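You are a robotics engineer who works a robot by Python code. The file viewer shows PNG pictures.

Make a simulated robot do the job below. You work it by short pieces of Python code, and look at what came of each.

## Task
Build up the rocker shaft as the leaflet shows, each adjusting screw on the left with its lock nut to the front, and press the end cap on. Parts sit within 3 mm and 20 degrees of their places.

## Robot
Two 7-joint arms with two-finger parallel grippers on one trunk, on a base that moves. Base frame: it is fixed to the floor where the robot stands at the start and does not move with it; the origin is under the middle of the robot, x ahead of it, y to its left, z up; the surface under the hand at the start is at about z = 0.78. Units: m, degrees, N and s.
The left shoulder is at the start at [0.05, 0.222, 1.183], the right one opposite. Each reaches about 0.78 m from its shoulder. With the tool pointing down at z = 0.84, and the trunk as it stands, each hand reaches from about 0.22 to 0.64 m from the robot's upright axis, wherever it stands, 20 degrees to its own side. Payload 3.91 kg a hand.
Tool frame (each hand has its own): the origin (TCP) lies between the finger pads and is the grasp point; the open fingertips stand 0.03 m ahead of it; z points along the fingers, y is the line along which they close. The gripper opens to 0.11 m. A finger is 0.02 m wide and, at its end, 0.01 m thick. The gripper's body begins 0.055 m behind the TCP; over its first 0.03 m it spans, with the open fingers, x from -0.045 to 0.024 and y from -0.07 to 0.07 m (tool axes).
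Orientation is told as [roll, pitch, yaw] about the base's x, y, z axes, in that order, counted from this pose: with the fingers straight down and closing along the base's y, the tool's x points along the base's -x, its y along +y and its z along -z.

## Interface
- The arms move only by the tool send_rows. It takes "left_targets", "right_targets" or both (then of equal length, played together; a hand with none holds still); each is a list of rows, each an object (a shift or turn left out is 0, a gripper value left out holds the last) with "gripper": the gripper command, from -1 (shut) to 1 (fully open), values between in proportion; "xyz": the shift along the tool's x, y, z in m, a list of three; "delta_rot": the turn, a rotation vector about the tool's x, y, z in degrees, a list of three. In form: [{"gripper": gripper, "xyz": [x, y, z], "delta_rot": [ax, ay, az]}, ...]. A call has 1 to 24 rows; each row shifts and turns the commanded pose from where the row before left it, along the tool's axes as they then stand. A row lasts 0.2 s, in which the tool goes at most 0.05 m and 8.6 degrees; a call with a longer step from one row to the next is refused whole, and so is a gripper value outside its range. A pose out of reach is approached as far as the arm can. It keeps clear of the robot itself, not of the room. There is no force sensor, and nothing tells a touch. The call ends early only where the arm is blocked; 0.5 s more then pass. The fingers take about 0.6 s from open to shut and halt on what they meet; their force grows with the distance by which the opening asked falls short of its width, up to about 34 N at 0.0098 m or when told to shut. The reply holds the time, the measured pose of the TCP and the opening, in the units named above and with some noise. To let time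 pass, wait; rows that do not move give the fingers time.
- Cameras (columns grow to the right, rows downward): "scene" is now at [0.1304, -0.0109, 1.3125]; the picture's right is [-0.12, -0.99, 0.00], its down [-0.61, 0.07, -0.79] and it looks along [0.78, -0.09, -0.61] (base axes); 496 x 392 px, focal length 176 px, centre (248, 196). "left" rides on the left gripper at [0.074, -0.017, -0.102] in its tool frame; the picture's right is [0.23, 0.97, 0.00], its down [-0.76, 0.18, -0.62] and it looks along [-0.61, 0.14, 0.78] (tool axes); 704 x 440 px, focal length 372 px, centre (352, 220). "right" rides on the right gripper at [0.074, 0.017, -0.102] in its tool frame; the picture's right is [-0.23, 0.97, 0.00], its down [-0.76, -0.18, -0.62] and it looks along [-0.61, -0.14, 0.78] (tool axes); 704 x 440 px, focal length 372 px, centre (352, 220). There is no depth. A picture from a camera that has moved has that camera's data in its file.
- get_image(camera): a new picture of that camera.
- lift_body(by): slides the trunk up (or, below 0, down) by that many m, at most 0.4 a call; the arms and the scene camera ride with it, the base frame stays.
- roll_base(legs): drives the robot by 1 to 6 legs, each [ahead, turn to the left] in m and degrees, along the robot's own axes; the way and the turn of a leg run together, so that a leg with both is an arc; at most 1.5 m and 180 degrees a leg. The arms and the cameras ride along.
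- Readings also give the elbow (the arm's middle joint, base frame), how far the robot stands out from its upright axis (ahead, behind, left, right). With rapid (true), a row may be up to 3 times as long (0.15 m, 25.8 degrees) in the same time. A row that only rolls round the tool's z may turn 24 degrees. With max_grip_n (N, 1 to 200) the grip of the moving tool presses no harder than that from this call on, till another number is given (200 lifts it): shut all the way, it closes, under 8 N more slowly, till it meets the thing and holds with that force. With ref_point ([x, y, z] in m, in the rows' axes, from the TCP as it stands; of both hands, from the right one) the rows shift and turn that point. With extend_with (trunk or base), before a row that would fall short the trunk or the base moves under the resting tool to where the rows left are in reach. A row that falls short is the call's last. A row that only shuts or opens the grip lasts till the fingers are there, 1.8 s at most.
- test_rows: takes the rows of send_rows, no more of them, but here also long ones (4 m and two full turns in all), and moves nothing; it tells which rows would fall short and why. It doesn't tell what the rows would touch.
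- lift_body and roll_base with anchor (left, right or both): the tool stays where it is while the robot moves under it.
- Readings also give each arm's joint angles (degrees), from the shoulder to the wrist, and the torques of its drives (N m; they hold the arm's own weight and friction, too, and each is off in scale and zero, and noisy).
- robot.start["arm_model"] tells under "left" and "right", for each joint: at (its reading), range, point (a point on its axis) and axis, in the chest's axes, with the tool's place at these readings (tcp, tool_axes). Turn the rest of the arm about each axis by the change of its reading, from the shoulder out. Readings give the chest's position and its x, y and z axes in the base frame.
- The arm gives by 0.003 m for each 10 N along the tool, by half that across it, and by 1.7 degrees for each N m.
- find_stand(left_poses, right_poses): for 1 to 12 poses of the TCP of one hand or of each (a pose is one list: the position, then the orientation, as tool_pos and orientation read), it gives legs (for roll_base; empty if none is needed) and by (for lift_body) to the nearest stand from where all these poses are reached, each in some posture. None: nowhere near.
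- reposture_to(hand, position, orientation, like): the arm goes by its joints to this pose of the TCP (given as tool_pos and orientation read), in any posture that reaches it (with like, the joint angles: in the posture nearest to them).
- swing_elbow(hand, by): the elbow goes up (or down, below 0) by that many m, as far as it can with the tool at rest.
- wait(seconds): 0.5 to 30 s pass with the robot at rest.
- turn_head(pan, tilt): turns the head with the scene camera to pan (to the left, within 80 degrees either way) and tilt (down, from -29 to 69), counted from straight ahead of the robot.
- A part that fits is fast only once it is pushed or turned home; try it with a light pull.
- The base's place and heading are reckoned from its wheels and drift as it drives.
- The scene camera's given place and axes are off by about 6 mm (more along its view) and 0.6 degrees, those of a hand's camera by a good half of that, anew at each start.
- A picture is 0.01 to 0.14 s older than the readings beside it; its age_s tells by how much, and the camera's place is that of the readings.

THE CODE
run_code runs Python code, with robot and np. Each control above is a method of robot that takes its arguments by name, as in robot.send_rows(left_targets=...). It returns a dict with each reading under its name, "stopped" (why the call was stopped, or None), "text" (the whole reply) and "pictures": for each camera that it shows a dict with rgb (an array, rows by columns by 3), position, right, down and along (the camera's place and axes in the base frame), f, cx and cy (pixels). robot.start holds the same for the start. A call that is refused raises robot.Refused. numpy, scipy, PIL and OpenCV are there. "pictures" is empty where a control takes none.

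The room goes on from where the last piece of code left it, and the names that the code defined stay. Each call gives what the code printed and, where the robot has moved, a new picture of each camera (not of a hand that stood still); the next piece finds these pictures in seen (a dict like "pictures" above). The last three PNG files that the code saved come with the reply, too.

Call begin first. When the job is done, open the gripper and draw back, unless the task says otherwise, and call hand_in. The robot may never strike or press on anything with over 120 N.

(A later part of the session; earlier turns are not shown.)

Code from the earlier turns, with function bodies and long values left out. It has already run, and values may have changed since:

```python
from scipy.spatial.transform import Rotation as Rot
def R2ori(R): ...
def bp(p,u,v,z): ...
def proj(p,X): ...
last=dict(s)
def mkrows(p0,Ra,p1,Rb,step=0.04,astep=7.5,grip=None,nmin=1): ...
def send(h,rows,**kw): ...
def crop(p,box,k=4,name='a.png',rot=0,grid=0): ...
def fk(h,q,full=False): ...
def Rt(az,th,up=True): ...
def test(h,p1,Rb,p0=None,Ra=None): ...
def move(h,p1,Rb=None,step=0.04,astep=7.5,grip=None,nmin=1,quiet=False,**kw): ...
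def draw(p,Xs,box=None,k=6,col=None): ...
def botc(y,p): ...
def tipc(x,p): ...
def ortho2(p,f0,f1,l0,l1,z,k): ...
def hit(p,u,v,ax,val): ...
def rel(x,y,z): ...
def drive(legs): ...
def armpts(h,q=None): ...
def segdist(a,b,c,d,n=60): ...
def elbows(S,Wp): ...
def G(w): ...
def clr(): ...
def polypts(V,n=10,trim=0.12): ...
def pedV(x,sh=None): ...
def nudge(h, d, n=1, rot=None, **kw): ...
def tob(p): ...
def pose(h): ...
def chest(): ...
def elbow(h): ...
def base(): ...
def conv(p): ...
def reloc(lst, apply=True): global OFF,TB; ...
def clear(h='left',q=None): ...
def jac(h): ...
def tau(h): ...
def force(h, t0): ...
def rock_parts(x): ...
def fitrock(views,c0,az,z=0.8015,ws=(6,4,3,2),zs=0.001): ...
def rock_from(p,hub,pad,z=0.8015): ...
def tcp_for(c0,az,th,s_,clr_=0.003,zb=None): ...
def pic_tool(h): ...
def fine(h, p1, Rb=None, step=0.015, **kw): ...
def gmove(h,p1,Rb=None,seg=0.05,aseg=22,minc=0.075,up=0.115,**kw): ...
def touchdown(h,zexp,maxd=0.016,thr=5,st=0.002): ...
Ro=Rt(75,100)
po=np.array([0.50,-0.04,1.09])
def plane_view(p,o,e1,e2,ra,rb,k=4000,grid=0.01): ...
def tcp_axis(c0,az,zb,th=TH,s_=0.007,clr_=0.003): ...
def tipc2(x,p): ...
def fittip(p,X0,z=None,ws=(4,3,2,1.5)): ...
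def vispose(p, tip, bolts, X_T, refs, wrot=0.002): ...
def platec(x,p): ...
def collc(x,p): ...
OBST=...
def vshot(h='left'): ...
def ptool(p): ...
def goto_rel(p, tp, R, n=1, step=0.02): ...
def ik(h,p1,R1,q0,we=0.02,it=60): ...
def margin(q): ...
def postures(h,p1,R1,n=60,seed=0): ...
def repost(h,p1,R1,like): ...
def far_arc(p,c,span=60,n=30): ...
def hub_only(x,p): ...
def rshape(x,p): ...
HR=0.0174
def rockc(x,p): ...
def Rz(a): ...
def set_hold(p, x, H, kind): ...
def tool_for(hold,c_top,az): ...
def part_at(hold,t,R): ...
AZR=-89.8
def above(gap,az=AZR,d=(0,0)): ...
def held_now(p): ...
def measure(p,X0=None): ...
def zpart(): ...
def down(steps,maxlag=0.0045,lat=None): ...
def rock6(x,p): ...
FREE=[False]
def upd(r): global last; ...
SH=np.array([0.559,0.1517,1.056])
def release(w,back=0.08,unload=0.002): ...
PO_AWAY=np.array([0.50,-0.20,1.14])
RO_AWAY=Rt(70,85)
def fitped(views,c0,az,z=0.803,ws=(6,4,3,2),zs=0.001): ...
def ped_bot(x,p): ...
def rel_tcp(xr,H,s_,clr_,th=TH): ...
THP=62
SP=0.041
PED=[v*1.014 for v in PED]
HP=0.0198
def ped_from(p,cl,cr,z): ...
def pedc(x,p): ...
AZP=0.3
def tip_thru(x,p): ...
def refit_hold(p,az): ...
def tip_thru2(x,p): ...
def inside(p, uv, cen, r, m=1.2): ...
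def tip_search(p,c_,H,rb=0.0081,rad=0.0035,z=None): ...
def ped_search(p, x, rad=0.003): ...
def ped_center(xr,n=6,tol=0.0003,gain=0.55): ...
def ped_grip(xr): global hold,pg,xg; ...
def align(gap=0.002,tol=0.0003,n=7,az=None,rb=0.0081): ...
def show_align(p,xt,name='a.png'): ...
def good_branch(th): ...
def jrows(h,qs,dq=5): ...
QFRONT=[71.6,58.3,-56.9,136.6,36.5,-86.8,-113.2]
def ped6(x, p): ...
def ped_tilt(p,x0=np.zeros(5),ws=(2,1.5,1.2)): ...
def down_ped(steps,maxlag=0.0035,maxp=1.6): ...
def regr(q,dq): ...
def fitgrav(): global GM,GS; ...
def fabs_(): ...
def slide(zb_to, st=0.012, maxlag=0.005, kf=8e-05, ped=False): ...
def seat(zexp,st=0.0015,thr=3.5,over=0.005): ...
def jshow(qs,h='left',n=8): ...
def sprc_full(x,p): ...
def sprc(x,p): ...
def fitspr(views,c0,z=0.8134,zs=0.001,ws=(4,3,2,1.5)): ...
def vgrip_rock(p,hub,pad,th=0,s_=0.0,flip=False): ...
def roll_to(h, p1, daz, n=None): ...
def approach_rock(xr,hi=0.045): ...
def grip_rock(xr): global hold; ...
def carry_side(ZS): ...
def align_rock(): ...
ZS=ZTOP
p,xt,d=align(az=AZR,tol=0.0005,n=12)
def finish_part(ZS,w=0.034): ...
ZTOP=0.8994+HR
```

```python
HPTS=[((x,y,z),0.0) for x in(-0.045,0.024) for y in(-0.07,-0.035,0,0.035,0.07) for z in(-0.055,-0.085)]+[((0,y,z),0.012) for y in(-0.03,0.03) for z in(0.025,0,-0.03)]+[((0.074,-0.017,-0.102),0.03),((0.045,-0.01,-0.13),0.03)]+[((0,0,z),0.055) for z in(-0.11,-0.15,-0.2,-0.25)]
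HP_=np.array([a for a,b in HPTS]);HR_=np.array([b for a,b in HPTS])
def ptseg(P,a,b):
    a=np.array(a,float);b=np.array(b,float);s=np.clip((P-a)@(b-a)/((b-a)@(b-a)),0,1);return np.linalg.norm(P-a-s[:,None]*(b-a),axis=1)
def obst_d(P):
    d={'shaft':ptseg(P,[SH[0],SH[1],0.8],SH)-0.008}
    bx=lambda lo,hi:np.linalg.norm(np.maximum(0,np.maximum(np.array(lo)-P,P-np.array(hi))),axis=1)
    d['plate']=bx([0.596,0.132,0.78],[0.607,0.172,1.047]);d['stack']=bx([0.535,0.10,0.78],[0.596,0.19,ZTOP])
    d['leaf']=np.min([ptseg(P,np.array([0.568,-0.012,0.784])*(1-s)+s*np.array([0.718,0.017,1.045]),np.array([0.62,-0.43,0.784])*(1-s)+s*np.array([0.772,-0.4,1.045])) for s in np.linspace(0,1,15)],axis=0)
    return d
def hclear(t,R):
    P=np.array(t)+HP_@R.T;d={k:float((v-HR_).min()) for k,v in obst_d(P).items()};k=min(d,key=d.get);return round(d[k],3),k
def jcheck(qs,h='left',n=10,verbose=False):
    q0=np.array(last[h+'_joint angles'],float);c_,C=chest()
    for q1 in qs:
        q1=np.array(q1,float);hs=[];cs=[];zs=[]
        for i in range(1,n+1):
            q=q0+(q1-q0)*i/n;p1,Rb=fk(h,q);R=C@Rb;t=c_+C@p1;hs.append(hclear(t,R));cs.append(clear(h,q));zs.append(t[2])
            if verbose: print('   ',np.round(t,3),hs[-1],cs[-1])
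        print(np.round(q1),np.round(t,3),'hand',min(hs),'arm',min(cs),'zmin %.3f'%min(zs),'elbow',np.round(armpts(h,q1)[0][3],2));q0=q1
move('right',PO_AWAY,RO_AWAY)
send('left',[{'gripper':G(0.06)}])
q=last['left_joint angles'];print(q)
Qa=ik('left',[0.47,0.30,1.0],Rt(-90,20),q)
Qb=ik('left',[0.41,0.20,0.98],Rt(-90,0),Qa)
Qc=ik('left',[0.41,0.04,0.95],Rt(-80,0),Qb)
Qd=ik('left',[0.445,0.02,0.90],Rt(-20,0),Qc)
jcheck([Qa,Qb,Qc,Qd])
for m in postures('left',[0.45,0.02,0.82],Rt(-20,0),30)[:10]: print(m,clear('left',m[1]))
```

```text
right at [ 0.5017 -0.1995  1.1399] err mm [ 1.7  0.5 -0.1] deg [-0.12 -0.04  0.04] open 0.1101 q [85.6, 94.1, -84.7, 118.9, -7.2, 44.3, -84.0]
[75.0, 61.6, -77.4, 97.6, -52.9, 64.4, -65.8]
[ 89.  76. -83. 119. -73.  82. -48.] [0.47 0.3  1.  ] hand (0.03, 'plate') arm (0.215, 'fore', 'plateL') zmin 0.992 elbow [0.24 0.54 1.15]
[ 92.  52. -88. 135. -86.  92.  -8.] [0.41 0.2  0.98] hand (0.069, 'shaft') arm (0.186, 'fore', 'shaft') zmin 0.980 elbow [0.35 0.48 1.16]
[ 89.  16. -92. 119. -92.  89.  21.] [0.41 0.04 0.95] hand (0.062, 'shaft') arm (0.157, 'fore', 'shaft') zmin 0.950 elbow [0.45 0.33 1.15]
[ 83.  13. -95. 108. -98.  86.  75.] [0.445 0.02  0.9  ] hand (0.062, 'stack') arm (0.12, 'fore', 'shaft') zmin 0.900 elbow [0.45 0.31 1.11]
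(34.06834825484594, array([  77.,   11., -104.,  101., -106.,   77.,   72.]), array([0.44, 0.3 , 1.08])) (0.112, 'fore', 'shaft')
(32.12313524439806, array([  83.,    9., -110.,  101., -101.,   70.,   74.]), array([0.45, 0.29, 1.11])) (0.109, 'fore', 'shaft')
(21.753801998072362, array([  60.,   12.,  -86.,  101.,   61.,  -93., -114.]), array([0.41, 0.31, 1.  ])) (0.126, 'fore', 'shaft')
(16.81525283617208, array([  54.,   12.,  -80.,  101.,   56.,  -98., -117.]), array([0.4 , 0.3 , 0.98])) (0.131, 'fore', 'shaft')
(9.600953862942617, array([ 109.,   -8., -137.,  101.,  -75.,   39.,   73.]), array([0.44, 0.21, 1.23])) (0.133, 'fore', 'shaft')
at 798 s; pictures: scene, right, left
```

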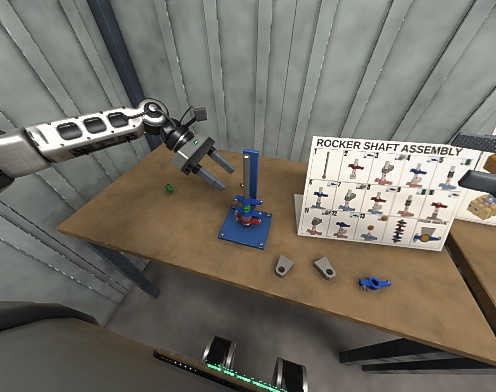

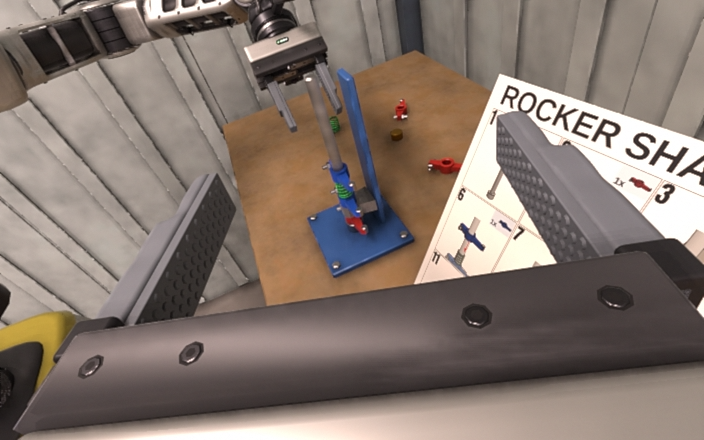

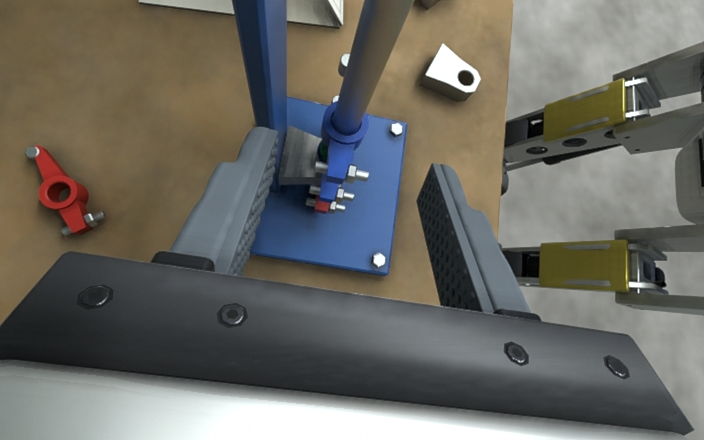

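```python
def jgo(qs,dq=7):
    for q1 in qs:
        c_,C=chest();p1,Rb=fk('left',np.array(q1,float));t,R=c_+C@p1,C@Rb
        rows,pts=jrows('left',[q1],dq);r=send('left',rows)
        t1,R1=pose('left');print(np.round(t1,3),last['left_joint angles'],hclear(t1,R1),clear('left'),last['left_opening'])
        if r['stopped'] or np.linalg.norm(t1-t)>0.015: print('OFF');return False
    return True
def cgo(wps,minh=0.025,mina=0.095):
    # waypoints (pos,R); plan by IK from the present joints, check, go
    for t,R in wps:
        q1=ik('left',t,R,last['left_joint angles'])
        if q1 is None: print('no ik',t);return False
        q0=np.array(last['left_joint angles'],float);c_,C=chest();hs=[];cs=[]
        for s in np.linspace(0.1,1,10):
            q=q0+(q1-q0)*s;p1,Rb=fk('left',q);hs.append(hclear(c_+C@p1,C@Rb));cs.append(clear('left',q))
        if min(hs)[0]<minh or min(cs)[0]<mina: print('tight',t,min(hs),min(cs));return False
        if not jgo([q1]): return False
    return True
ok=cgo([([0.47,0.30,1.0],Rt(-90,20)),([0.41,0.20,0.98],Rt(-90,0)),([0.41,0.04,0.95],Rt(-80,0)),([0.445,0.02,0.90],Rt(-20,0))])
p=vshot()
```

```text
[0.469 0.303 0.999] [84.8, 76.0, -79.1, 118.6, -73.2, 82.2, -48.8] (0.113, 'stack') (0.26, 'fore', 'shaft') 0.0604
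[0.409 0.198 0.982] [94.2, 51.2, -88.5, 135.1, -85.0, 91.8, -7.0] (0.075, 'shaft') (0.191, 'fore', 'shaft') 0.0604
[0.408 0.041 0.951] [90.2, 16.4, -91.3, 118.4, -89.7, 88.8, 20.6] (0.095, 'shaft') (0.156, 'fore', 'shaft') 0.0604
[0.445 0.019 0.902] [85.5, 12.4, -95.9, 108.0, -96.5, 84.6, 74.9] (0.064, 'stack') (0.121, 'fore', 'shaft') 0.0604
at 808 s; pictures: scene, left
```

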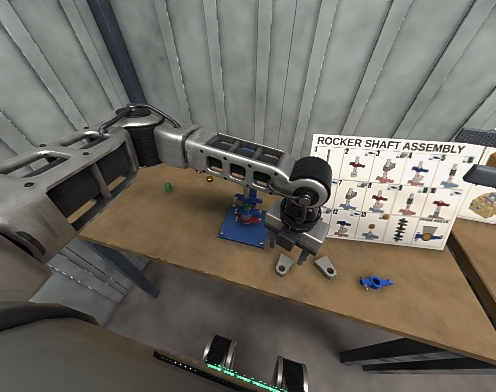

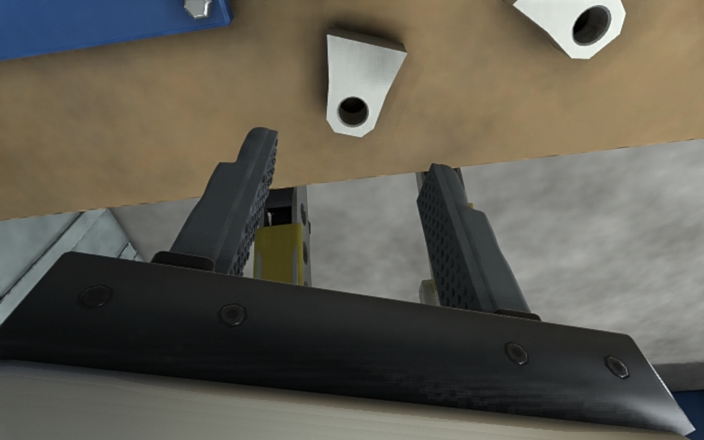

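```python
def vapproach_ped(p,cl,cr):
    c0,az,w=ped_from(p,cl,cr,0.8025);print(c0,az,w)
    xr,e=fitped([p],c0,az,z=0.8025);print(xr,e)
    for dz in (0.035,0.014,0):
        tp,Rg=tcp_for(xr,xr[3]*1000,0,0.010,0.004)
        goto_rel(p,tp+[0,0,dz],Rg,2)
        p=vshot();xr,e=fitped([p],xr[:3],xr[3]*1000,z=0.8025,ws=(4,3,2));print(xr,e,clear('left'),hclear(*pose('left')))
    tp,Rg=tcp_for(xr,xr[3]*1000,0,0.010,0.004);d=tp-ptool(p)[0];print('to go (tool)',Rg.T@d*1000)
    draw(p,[k[0] for k in pedc(xr,p)]).save('a.png');return p,xr
p,xr=vapproach_ped(p,(327.5,34),(407,52))
```

```text
[0.4399 0.0181 0.8025] -19.11302050519326 0.04127379732671395
[ 0.4395  0.018   0.8018 -0.0192] 0.06607615003115277
[ 0.4387  0.0187  0.8011 -0.0192] 0.04421808669949926 (0.112, 'fore', 'shaft') (0.049, 'stack')
[ 0.4384  0.019   0.8025 -0.0195] 0.12229429718152779 (0.112, 'fore', 'shaft') (0.049, 'stack')
[ 0.439   0.0194  0.8025 -0.0196] 0.15917097812201692 (0.113, 'fore', 'shaft') (0.048, 'stack')
to go (tool) [-1.0616  0.4769  0.2381]
at 812 s; pictures: scene, left, a.png
```

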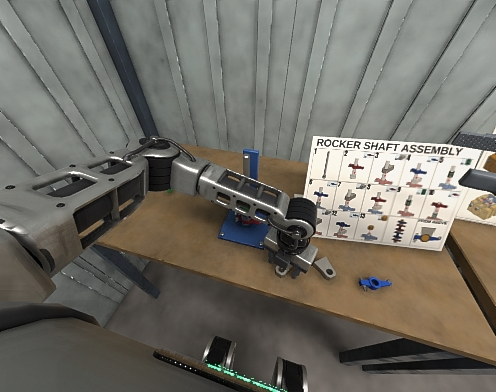

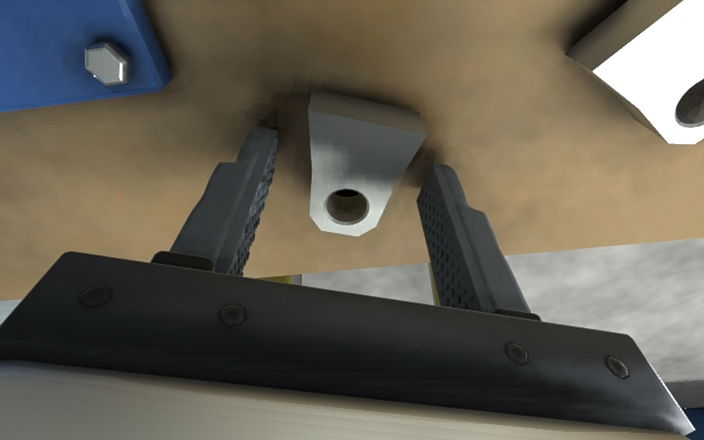

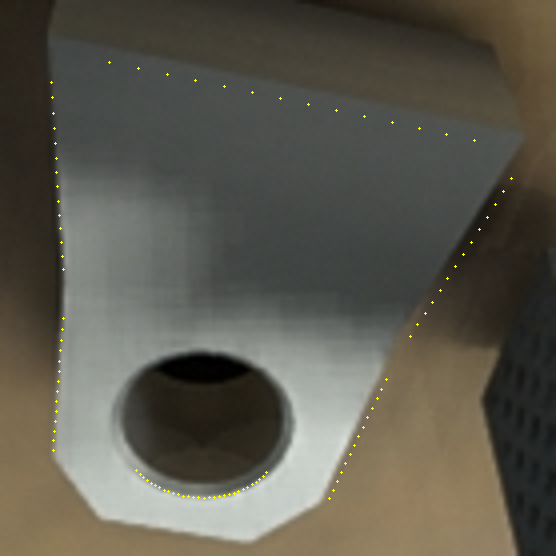

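```python
FREE[0]=False
send('left',[{'gripper':G(0.042)}],max_grip_n=10);send('left',[{'gripper':-1}],max_grip_n=10);send('left',[{'gripper':-1}]*2,max_grip_n=25)
pg=vshot();xg,e=fitped([pg],xr[:3],xr[3]*1000,z=0.8025,ws=(4,3,2));print(last['left_opening'],xg,e)
hold=set_hold(pg,xg,HP,'ped');zg=ptool(pg)[0][2]
nudge('left',[0,0,0.015],3)
p=vshot();y,e=ped_tilt(p);print(last['left_opening'],y[:3]*1000,np.degrees(y[3:]*10),e)
```

```text
0.0341 [ 0.4392  0.0195  0.8025 -0.0194] 0.14218467915756675
0.0341 [ 0.0057 -0.0101 -0.0132] [-0.0236 -0.0115] 0.10956527592158388
at 816 s; pictures: scene, left
```

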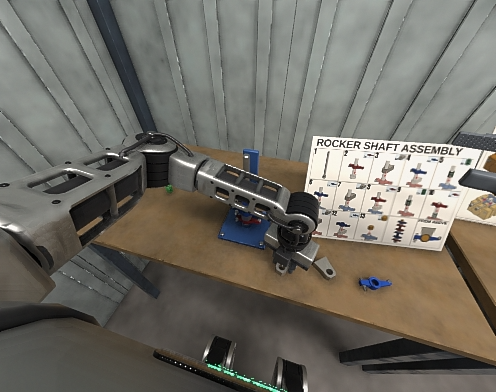

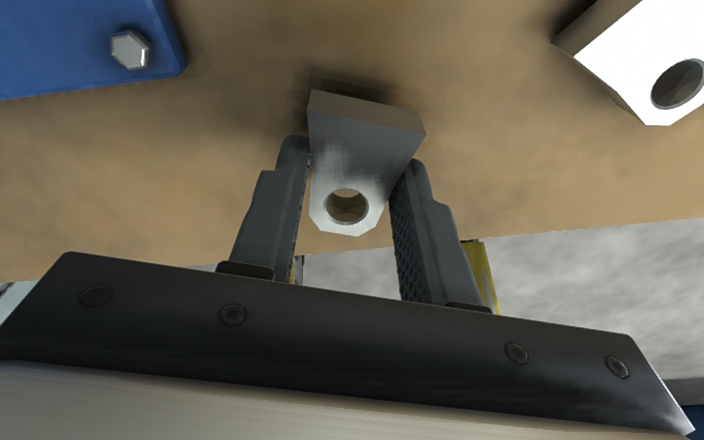

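```python
FREE[0]=True
ok=cgo([([0.43,0.02,0.865],Rt(-45,0)),([0.42,0.06,0.87],Rt(-85,0)),([0.42,0.20,0.87],Rt(-90,0)),([0.46,0.33,0.865],Rt(-70,0)),([0.61,0.38,0.85],Rt(0,0))])
p=vshot();y,e=ped_tilt(p);print(ok,last['left_opening'],y[:3]*1000,np.degrees(y[3:]*10),e)
```

```text
[0.429 0.022 0.864] [82.4, 11.5, -101.6, 108.5, -101.3, 80.3, 52.4] (0.061, 'stack') (0.122, 'fore', 'shaft') 0.0341
[0.419 0.06  0.872] [86.5, 19.0, -104.9, 117.0, -100.3, 77.1, 13.4] (0.051, 'stack') (0.134, 'fore', 'shaft') 0.0341
[0.419 0.2   0.871] [90.8, 48.0, -112.1, 130.1, -104.0, 73.4, -7.0] (0.047, 'stack') (0.149, 'fore', 'shaft') 0.0341
[0.463 0.332 0.864] [91.0, 68.7, -111.5, 119.2, -99.9, 72.1, -19.3] (0.067, 'stack') (0.202, 'fore', 'shaft') 0.0341
[0.611 0.38  0.852] [87.1, 50.7, -106.6, 77.5, -88.0, 70.9, 25.8] (0.12, 'stack') (0.208, 'fore', 'plateL') 0.0341
True 0.0341 [ 0.0324 -0.0653 -0.0161] [-0.0531 -0.1876] 0.11033501805468007
at 826 s; pictures: scene, left
```

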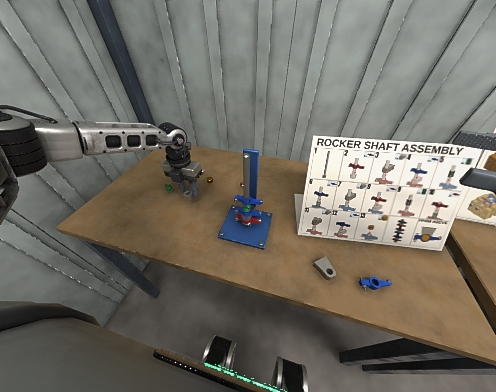

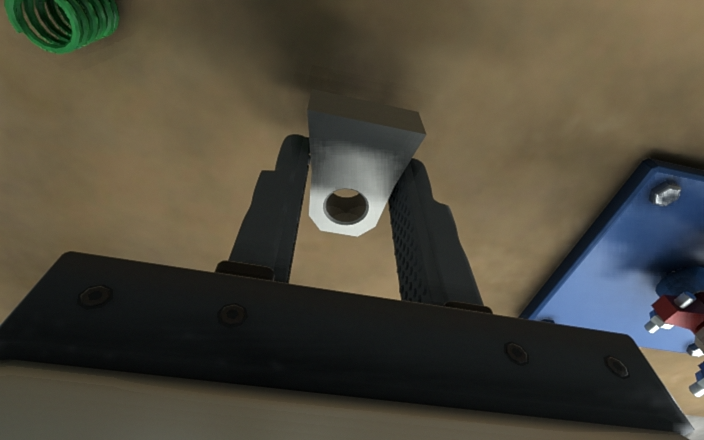

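```python
z=pic_tool('left')[0][2];nudge('left',[0,0,zg+0.006-z],4)
FREE[0]=False
print(touchdown('left',zg),zg)
nudge('left',[0,0,0.002]);send('left',[{'gripper':G(0.06)}])
p=vshot();c_,_=held_now(p);xr,e=fitped([p],c_,0,z=0.8025,ws=(4,3,2));print(xr,e)
nudge('left',[0,0,0.02],2);nudge('left',[0,0,0.08],3);FREE[0]=True
tp,Rg=rel_tcp(xr,HP,SP,0.002,THP)
Qh=ik('left',tp+[0,0,0.10],Rg,QFRONT);print(tp,Qh)
jcheck([Qh],verbose=True)
```

```text
z 0.8206 lag 0.8 [ 0.2 -0.2  0.2]
  z 0.8179 lag 0.1 [ 1.3  0.7 -1.2]
  z 0.8174 lag 1.5 [-0.7  0.5  2.6]
  z 0.8172 lag 3.3 [-0.9  0.8  6.3]
True 0.8182380826077331
[ 0.597   0.3795  0.7993 -0.    ] 0.11918083132446725
[0.6115 0.3795 0.8044] [ 41.2962  74.4144 -66.4212 114.8356   3.539  -38.4029 -99.473 ]
    [0.611 0.329 0.901] (0.093, 'stack') (0.212, 'fore', 'plateL')
    [0.613 0.285 0.902] (0.046, 'stack') (0.209, 'fore', 'plateL')
    [0.618 0.254 0.913] (0.017, 'stack') (0.21, 'fore', 'plateL')
    [0.627 0.238 0.93 ] (0.018, 'stack') (0.213, 'fore', 'plateL')
    [0.637 0.239 0.945] (0.026, 'plate') (0.218, 'fore', 'plateL')
    [0.646 0.254 0.955] (0.047, 'plate') (0.225, 'fore', 'plateL')
    [0.651 0.279 0.956] (0.064, 'stack') (0.232, 'fore', 'plateL')
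    [0.648 0.312 0.946] (0.073, 'stack') (0.241, 'fore', 'shaft')
    [0.636 0.346 0.928] (0.094, 'stack') (0.247, 'fore', 'shaft')
    [0.612 0.38  0.904] (0.12, 'stack') (0.254, 'fore', 'shaft')
[ 41.  74. -66. 115.   4. -38. -99.] [0.612 0.38  0.904] hand (0.017, 'stack') arm (0.209, 'fore', 'plateL') zmin 0.901 elbow [0.22 0.54 1.08]
at 834 s; pictures: scene, left
```

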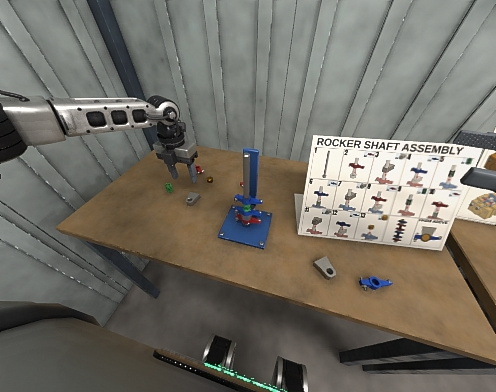

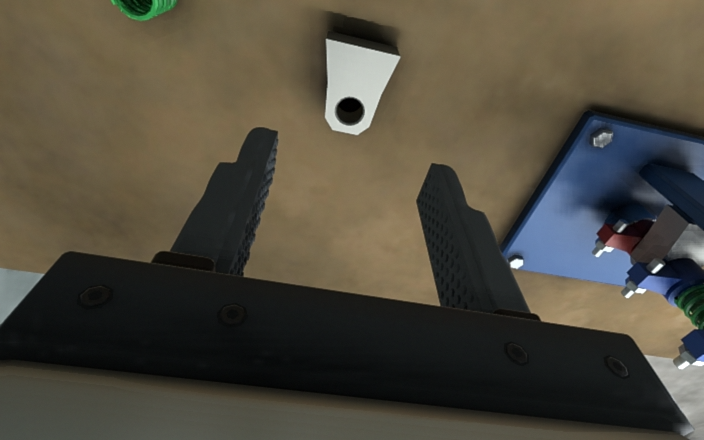

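```python
Q1=ik('left',[0.60,0.50,0.95],Rt(-10,0),last['left_joint angles']);Q2=ik('left',[0.60,0.49,0.95],Rt(0,THP),Qh)
jcheck([Q1,Q2,Qh])
def jsafe(qs,minh=0.04,mina=0.095,zmin=0.86):
    q0=np.array(last['left_joint angles'],float);c_,C=chest()
    for q1 in qs:
        q1=np.array(q1,float)
        for s in np.linspace(0.1,1,10):
            q=q0+(q1-q0)*s;p1,Rb=fk('left',q);t=c_+C@p1
            if hclear(t,C@Rb)[0]<minh or clear('left',q)[0]<mina or t[2]<zmin: print('unsafe',t,hclear(t,C@Rb),clear('left',q));return False
        q0=q1
    return True
if jsafe([Q1,Q2,Qh]): jgo([Q1,Q2,Qh])
p=vshot()
print(test('left',tp,Rg))
```

```text
[  98.   61. -105.   69.  -84.   84.   -4.] [0.6  0.5  0.95] hand (0.147, 'stack') arm (0.23, 'fore', 'plateL') zmin 0.920 elbow [0.31 0.51 1.17]
[  43.   90.  -64.  108.   22.  -18. -112.] [0.6  0.49 0.95] hand (0.144, 'stack') arm (0.333, 'fore', 'plateL') zmin 0.929 elbow [0.17 0.56 1.14]
[ 41.  74. -66. 115.   4. -38. -99.] [0.612 0.38  0.904] hand (0.12, 'stack') arm (0.254, 'fore', 'shaft') zmin 0.904 elbow [0.22 0.54 1.08]
[0.6   0.499 0.949] [96.5, 60.6, -103.1, 68.6, -84.2, 84.3, -4.0] (0.252, 'stack') (0.339, 'fore', 'plateL') 0.0602
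[0.6   0.489 0.952] [64.5, 89.4, -86.5, 107.7, 18.6, -18.3, -108.2] (0.23, 'stack') (0.359, 'fore', 'shaft') 0.0602
[0.612 0.38  0.911] [57.4, 75.3, -84.9, 114.6, 0.7, -38.3, -92.7] (0.12, 'stack') (0.253, 'fore', 'shaft') 0.0602
every row is in reach
at 842 s; pictures: scene, left
```

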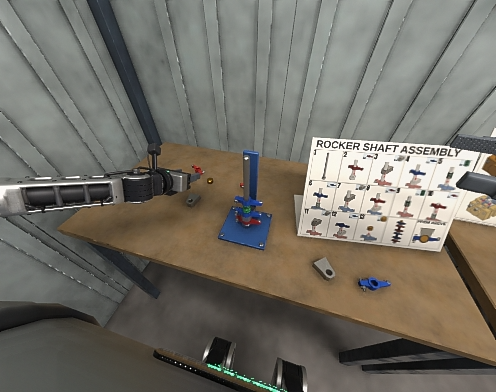

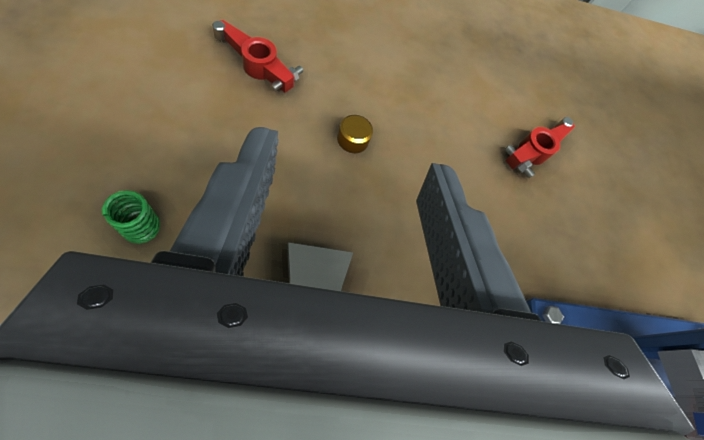

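```python
pv=p
for nm,hub,pad in (('red1',(259,49),(220,27)),('red3',(546,140),(568,123))):
    h,az=rock_from(pv,hub,pad);x_,e=fitrock([pv],h,az,z=0.8,ws=(3,2,1.5));print(nm,x_,e);globals()[nm]=x_
print('cap',bp(pv,355,127,0.799),'spring',bp(pv,125,206,0.8134))
def approach_ped(xr):
    tp,Rg=rel_tcp(xr,HP,SP,0.002,THP);tp[2]=max(tp[2],0.806)
    move('left',tp+[0,0,0.035],Rg)
    for dz in (0.013,0.003):
        p=vshot();xr,e=fitped([p],xr[:3],xr[3]*1000,z=0.8025,ws=(6,4,3,2));print(xr,e)
        tp,Rg=rel_tcp(xr,HP,SP,0.002,THP);goto_rel(p,tp+[0,0,dz],Rg,2)
    p=vshot();xr,e=fitped([p],xr[:3],xr[3]*1000,z=0.8025,ws=(4,3,2));print(xr,e)
    draw(p,[k[0] for k in pedc(xr,p)]).save('a.png');return p,xr
p,xr=approach_ped(xr)
```

```text
red1 [0.7899 0.4508 0.8    0.0554] 0.17125361962895702
red3 [ 0.7663  0.2031  0.7957 -0.0506] 0.06884511497038029
cap [0.7368 0.3681 0.799 ] spring [0.6384 0.4957 0.8134]
left at [0.6123 0.3787 0.8401] err mm [ 0.8 -0.8 -0.9] deg [-0.19 -0.3  -0.19] open 0.0602 q [47.3, 68.9, -84.1, 105.4, -16.1, -35.9, -79.7]
[0.5992 0.3796 0.8015 0.0004] 0.06315616042641384
[0.5994 0.379  0.8018 0.0004] 0.06594204433996845
[0.6008 0.3799 0.8012 0.0004] 0.06286940224093274
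at 846 s; pictures: scene, left, a.png
```

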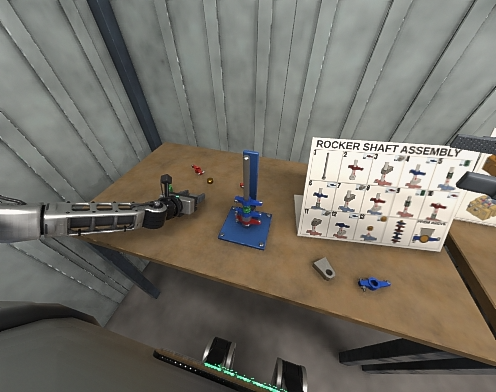

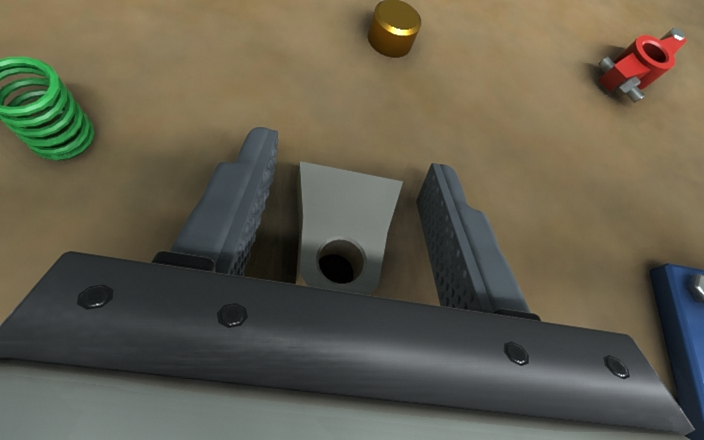

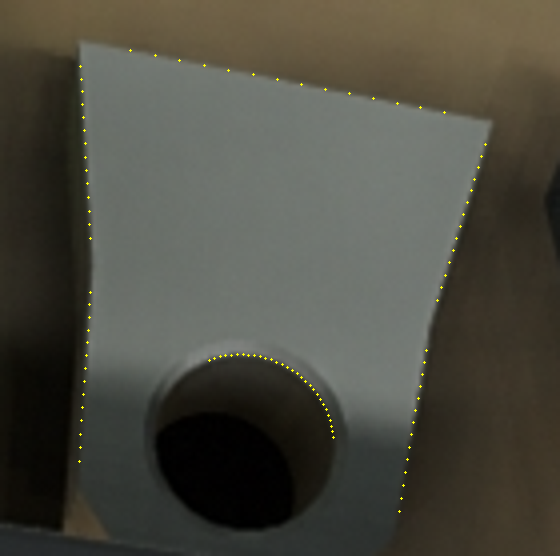

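```python
PO=np.array([0.50,-0.06,1.09])
move('right',PO,Ro)
p,xr=ped_center(xr,n=8)
draw(p,[k[0] for k in pedc(xr,p)]).save('a.png');print(fabs_())
```

```text
right at [ 0.5015 -0.06    1.0903] err mm [ 1.5 -0.   0.3] deg [-0.11 -0.04 -0.17] open 0.1101 q [66.7, 71.8, -84.8, 124.6, 28.6, 27.9, -134.4]
off [-0.36  0.09  3.71] rot [-0.22 -0.01 -0.1 ] e 0.05 z 0.8004
off [-0.45  0.15  1.09] rot [-0.19 -0.06 -0.09] e 0.04 z 0.8007
off [-0.47  0.07  0.  ] rot [-0.16 -0.05 -0.08] e 0.05 z 0.7997
[-0.3914  0.2227  0.95  ]
at 849 s; pictures: scene, right, left, a.png
```

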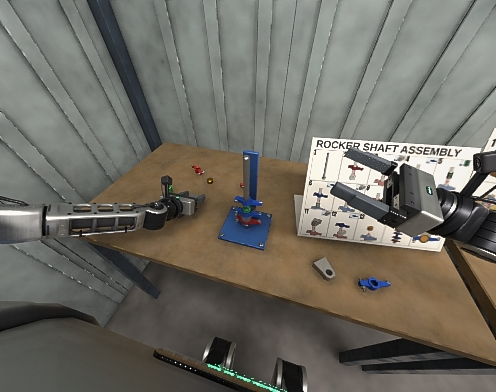

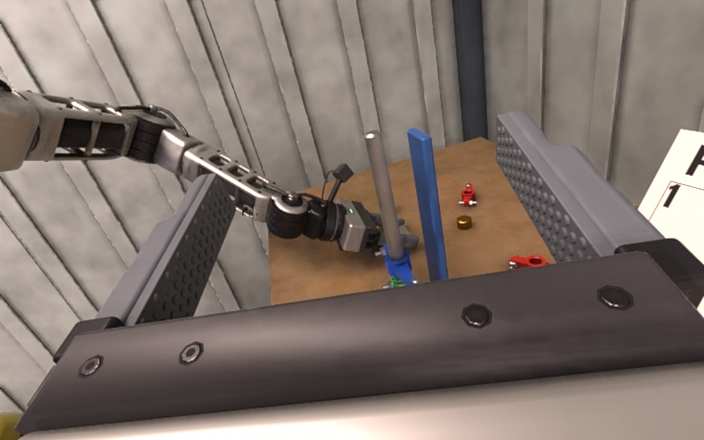

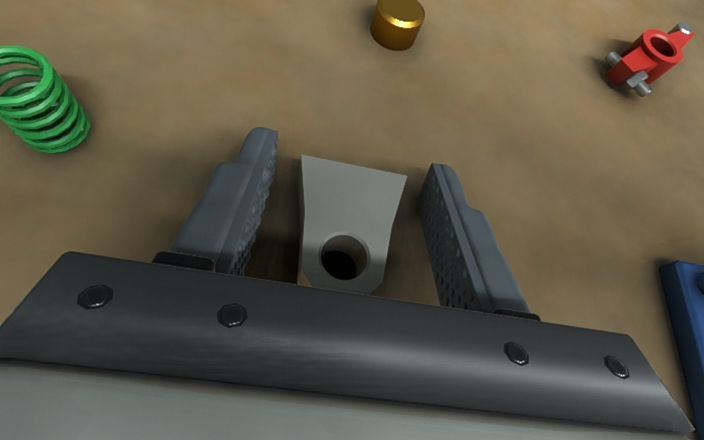

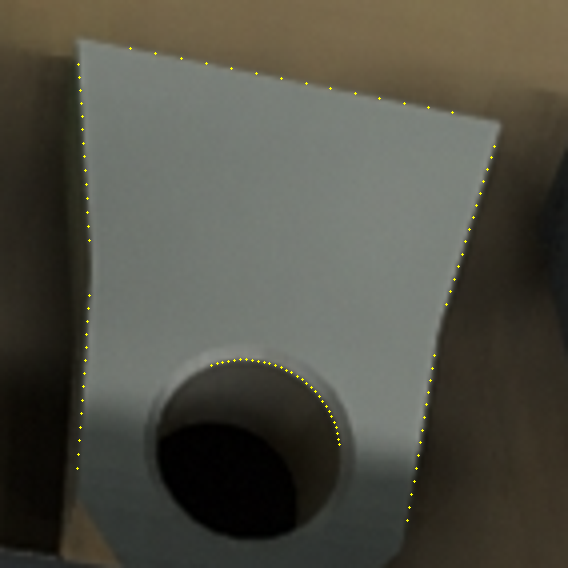

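```python
ped_grip(xr)
nudge('left',[0,0,0.02],4);FREE[0]=True
p=vshot();y,e=ped_tilt(p);print(last['left_opening'],y[:3]*1000,np.degrees(y[3:]*10),e)
tA,RA=above(0.03,AZP);print(tA)
Q1=ik('left',[0.59,0.34,0.98],Rt(0,THP),last['left_joint angles'])
jcheck([Q1,QFRONT]);print(ik('left',tA,RA,QFRONT),chest()[0])
```

```text
open 0.0409
e 0.05 yaw in hand -0.14743460755554866 foot centre in tool [ 5.6769 -0.1083 21.9046]
0.0409 [ 0.022   0.011  -0.0331] [-0.0598  0.0844] 0.055931276989408106
[0.574  0.1517 1.1111]
[  65.   78.  -81.  128.   14.  -50. -102.] [0.59 0.34 0.98] hand (0.092, 'stack') arm (0.231, 'fore', 'shaft') zmin 0.843 elbow [0.23 0.54 1.12]
[  72.   58.  -57.  137.   36.  -87. -113.] [0.572 0.248 1.117] hand (0.053, 'shaft') arm (0.203, 'fore', 'shaft') zmin 0.996 elbow [0.32 0.5  1.11]
[  75.5168   35.8384  -64.3059  131.6335   28.3299 -101.7018 -107.2424] [0.1097 0.0333 1.1539]
at 854 s; pictures: scene, left
```

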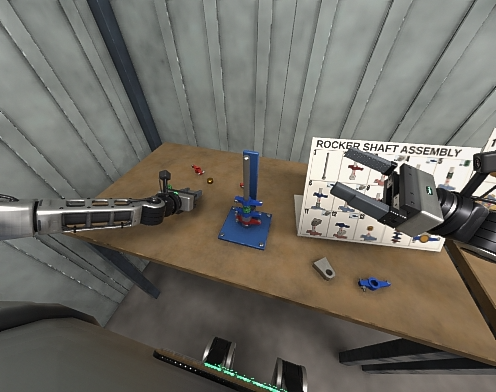

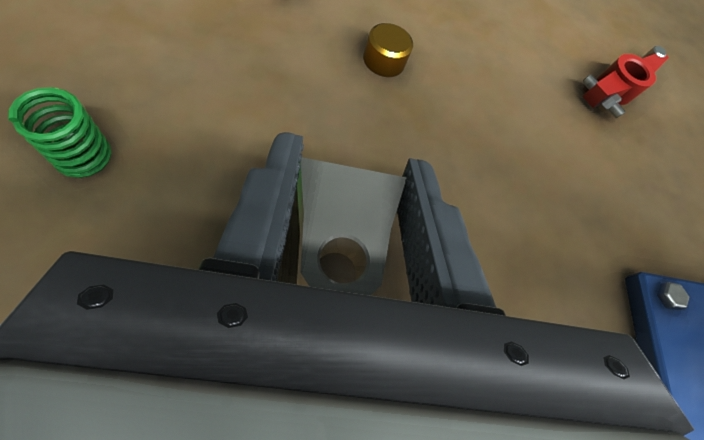

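```python
ZS=ZTOP
rows,pts=jrows('left',[Q1,QFRONT],6);send('left',rows)
move('left',*above(0.03,AZP))
print(test('left',*above(ZS-SH[2],AZP)))
p=vshot();y,e=ped_tilt(p);print(last['left_opening'],'slip',y[:3]*1000,np.degrees(y[3:]*10),e)
```

```text
left at [0.5756 0.1518 1.1107] err mm [ 1.6  0.1 -0.4] deg [-0.15 -0.65  0.1 ] open 0.0409 q [86.0, 39.0, -75.0, 131.8, 32.9, -97.0, -99.2]
every row is in reach
0.0409 slip [ 0.2251  0.0065 -0.0479] [-0.4838  0.0835] 0.09534406355376754
at 858 s; pictures: scene, left
```

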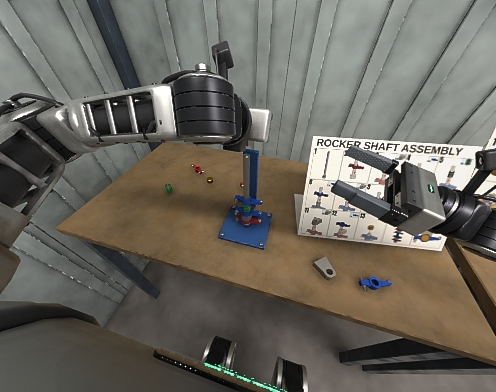

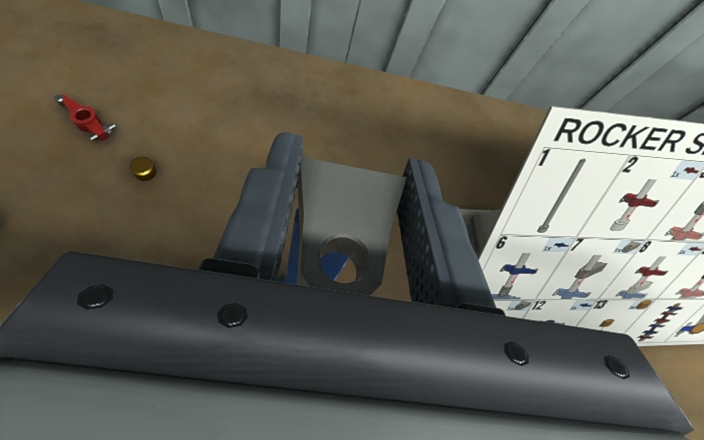

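```python
def upd_hold(y):
    piv=np.array([PED[0],0,-0.008]);Rl=Rot.from_rotvec([0,y[3]*10,y[4]*10]).as_matrix()
    hold['t']=hold['t']+hold['R']@(piv-Rl@piv+y[:3]);hold['R']=hold['R']@Rl
upd_hold(y)
goto_rel(p,*above(0.007,AZP),2)
p=vshot();y,e=ped_tilt(p);print('slip',y[:3]*1000,np.degrees(y[3:]*10),e);upd_hold(y)
p,xt,d=align(az=AZP,n=10)
show_align(p,xt)
y,e=ped_tilt(p);print('slip',y[:3]*1000,np.degrees(y[3:]*10),e)
```

```text
slip [ 0.0274 -0.0009 -0.0633] [-0.0391  0.0285] 0.11979336465149167
align d mm [ 1.   1.4 -5.2] rot [-0.24 -0.02  0.01] score 1.42 tip [0.5581 0.1516 1.056 ]
align d mm [-0.55  0.2   0.02] rot [-0.34 -0.02  0.03] score 1.42 tip [0.5584 0.1511 1.056 ]
align d mm [-0.55  0.25  0.03] rot [-0.34 -0.02  0.04] score 1.41 tip [0.5584 0.1512 1.056 ]
align d mm [-0.35 -0.75  0.25] rot [-0.29 -0.09 -0.04] score 1.36 tip [0.5578 0.1519 1.056 ]
align d mm [ 0.4   0.65 -0.62] rot [-0.33  0.02  0.07] score 1.49 tip [0.5577 0.1512 1.056 ]
align d mm [ 0.35  0.5  -0.61] rot [-0.34  0.02  0.04] score 1.46 tip [0.5577 0.1513 1.056 ]
align d mm [ 0.35  0.5  -0.61] rot [-0.34  0.02  0.04] score 1.48 tip [0.5577 0.1513 1.056 ]
align d mm [ 0.05 -1.25 -2.29] rot [-0.25 -0.04  0.03] score 1.37 tip [0.5592 0.1501 1.056 ]
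align d mm [-0.35  0.65  0.45] rot [-0.38 -0.06  0.04] score 1.43 tip [0.559  0.1522 1.056 ]
align d mm [ 0.   -0.6   0.57] rot [0.17 0.13 0.02] score 1.39 tip [0.5586 0.1513 1.056 ]
slip [ 0.0272  0.0039 -0.0392] [-0.0712  0.028 ] 0.10059254209366873
at 869 s; pictures: scene, left, a.png
```

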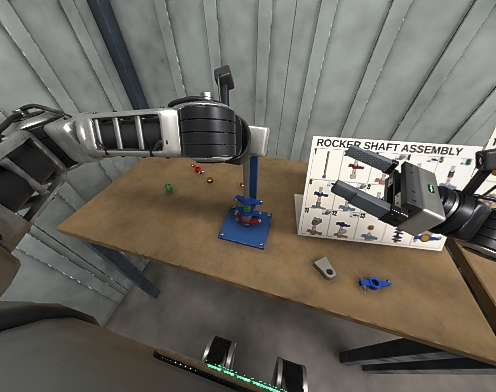

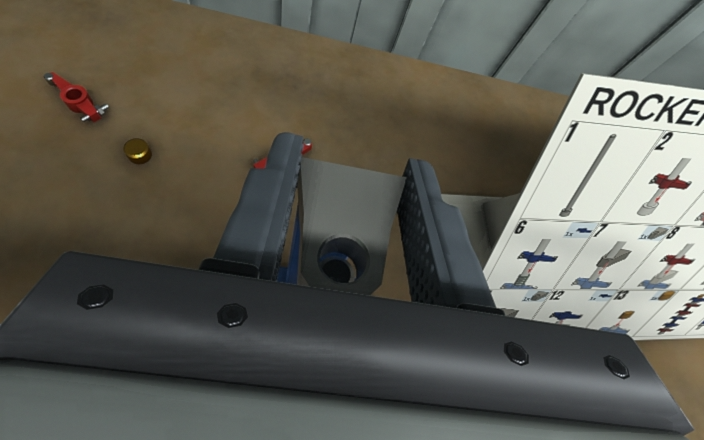

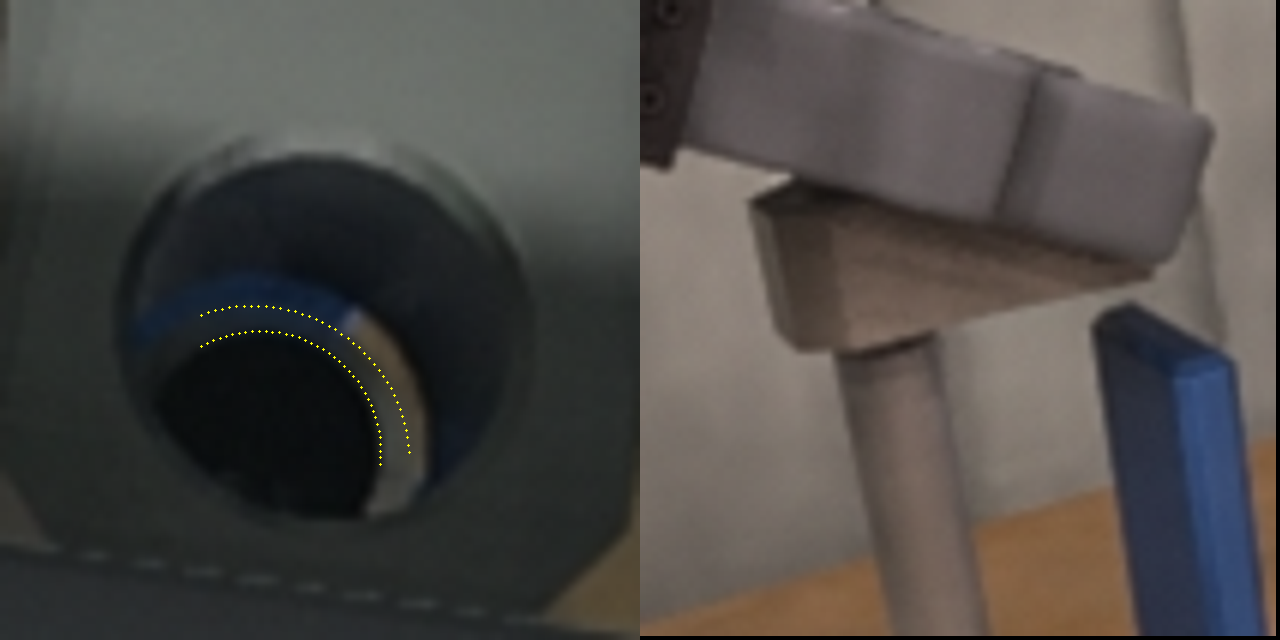

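```python
def align2(az,gap=0.002,tol=0.0003,n=8,rb=0.0081,g=0.75):
    for i in range(n):
        p=vshot();c_,Rp_=held_now(p);xt,e=tip_search(p,c_,hold['H'],rb,0.0035 if i==0 else 0.0025);d=xt-c_;d[2]+=hold['H']+gap
        rv=np.degrees(Rot.from_matrix(Rz(az)@Rp_.T).as_rotvec())
        print('align d mm',np.round(d*1000,2),'rot',np.round(rv,2),'score %.2f'%e,'tip',xt)
        if (np.linalg.norm(d[:2])<tol and abs(d[2])<0.0017 and np.abs(rv).max()<0.45) or i==n-1: return p,xt,d
        if np.abs(rv).max()<0.35: rv*=0
        t,R=ptool(p);R2=Rot.from_rotvec(np.radians(rv)).as_matrix()@R
        t2=c_+d*[g,g,0.6 if abs(d[2])>0.001 else 0]-R2@hold['t'];up=np.array([0,0,0.004])
        send('left',mkrows(t,R,t2+up,R2,0.02,7.5,None,1)+mkrows(t2+up,R2,t2,R2,0.02,7.5,None,2))
p,xt,d=align2(AZP)
show_align(p,xt)
y,e=ped_tilt(p);print('slip',y[:3]*1000,np.degrees(y[3:]*10),e)
```

```text
align d mm [-0.05 -0.4   0.57] rot [0.17 0.13 0.03] score 1.37 tip [0.5586 0.1514 1.056 ]
align d mm [0.7  0.05 0.91] rot [0.13 0.22 0.03] score 1.55 tip [0.5597 0.1515 1.056 ]
align d mm [-0.55  0.1  -0.29] rot [0.08 0.11 0.06] score 1.41 tip [0.5588 0.1501 1.056 ]
align d mm [-0.4  -0.9   0.73] rot [ 0.06  0.08 -0.  ] score 1.41 tip [0.5585 0.1515 1.056 ]
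align d mm [-0.45  0.5   0.98] rot [ 0.09  0.15 -0.07] score 1.41 tip [0.5583 0.1519 1.056 ]
align d mm [-0.5   0.45  0.78] rot [ 0.09  0.13 -0.07] score 1.44 tip [0.5582 0.152  1.056 ]
align d mm [ 1.05 -0.25  0.31] rot [0.1  0.1  0.05] score 1.49 tip [0.5594 0.1523 1.056 ]
align d mm [ 0.   -0.65  0.54] rot [0.2  0.14 0.13] score 1.40 tip [0.5585 0.1515 1.056 ]
slip [ 0.0007 -0.0235 -0.0093] [-0.0626 -0.0047] 0.09833182020688565
at 879 s; pictures: scene, a.png
```

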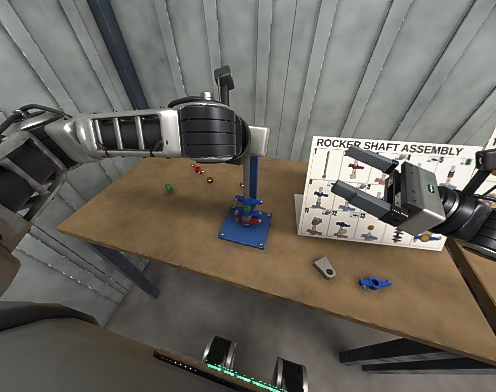

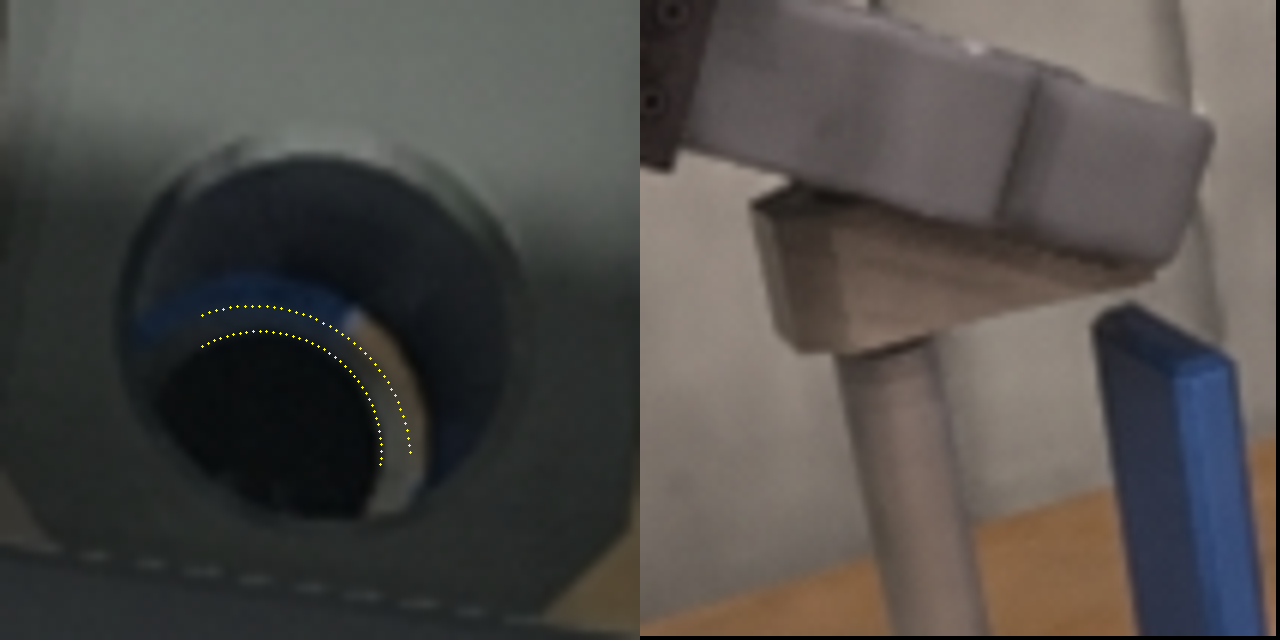

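```python
FREE[0]=False
nudge('left',[0,-0.0004,-0.001])
p=vshot();c_,_=held_now(p);xt,e=tip_search(p,c_,HP,0.0081,0.0025);print((xt-c_)[:2]*1000,c_[2]-HP)
ok=down_ped([0.0015]*6);print(ok,fabs_())
p=vshot();c_,_=held_now(p);xt,e=tip_search(p,c_,HP,0.0081,0.0025);print((xt-c_)[:2]*1000,c_[2]-HP);show_align(p,xt)
```

```text
[-0.25  0.3 ] 1.0565855251035325
  bottom 1.0549 lag 0.0 xy [0. 0.] F [ 1.3 -0.6  0.9] 0.0409 slip [ 0. -0. -0.] pitch -0.1 yaw 0.0
  bottom 1.0534 lag 0.0 xy [0.5 0.8] F [ 1.6 -1.1  0.7] 0.0409 slip [ 0. -0. -0.] pitch -0.0 yaw -0.0
  bottom 1.0519 lag 0.0 xy [-0.2  1. ] F [ 2.  -1.5  1.4] 0.0409 slip [-0. -0. -0.] pitch 0.1 yaw -0.0
  bottom 1.0506 lag 0.3 xy [-0.5 -0.2] F [2.  1.1 0.5] 0.0409 slip [-0.  0. -0.] pitch -0.0 yaw -0.0
  bottom 1.0495 lag 0.7 xy [-0.4 -0.8] F [ 0.9 -0.5  0.8] 0.0409 slip [-0. -0. -0.] pitch 0.0 yaw -0.0
  bottom 1.0485 lag 1.1 xy [0.3 0.8] F [0.3 0.  0.9] 0.0409 slip [-0.1 -0.  -0. ] pitch 0.3 yaw -0.1
True [-0.9103  0.1803  0.4815]
[0.15 0.15] 1.0478920188225969
at 883 s; pictures: scene, left, a.png
```

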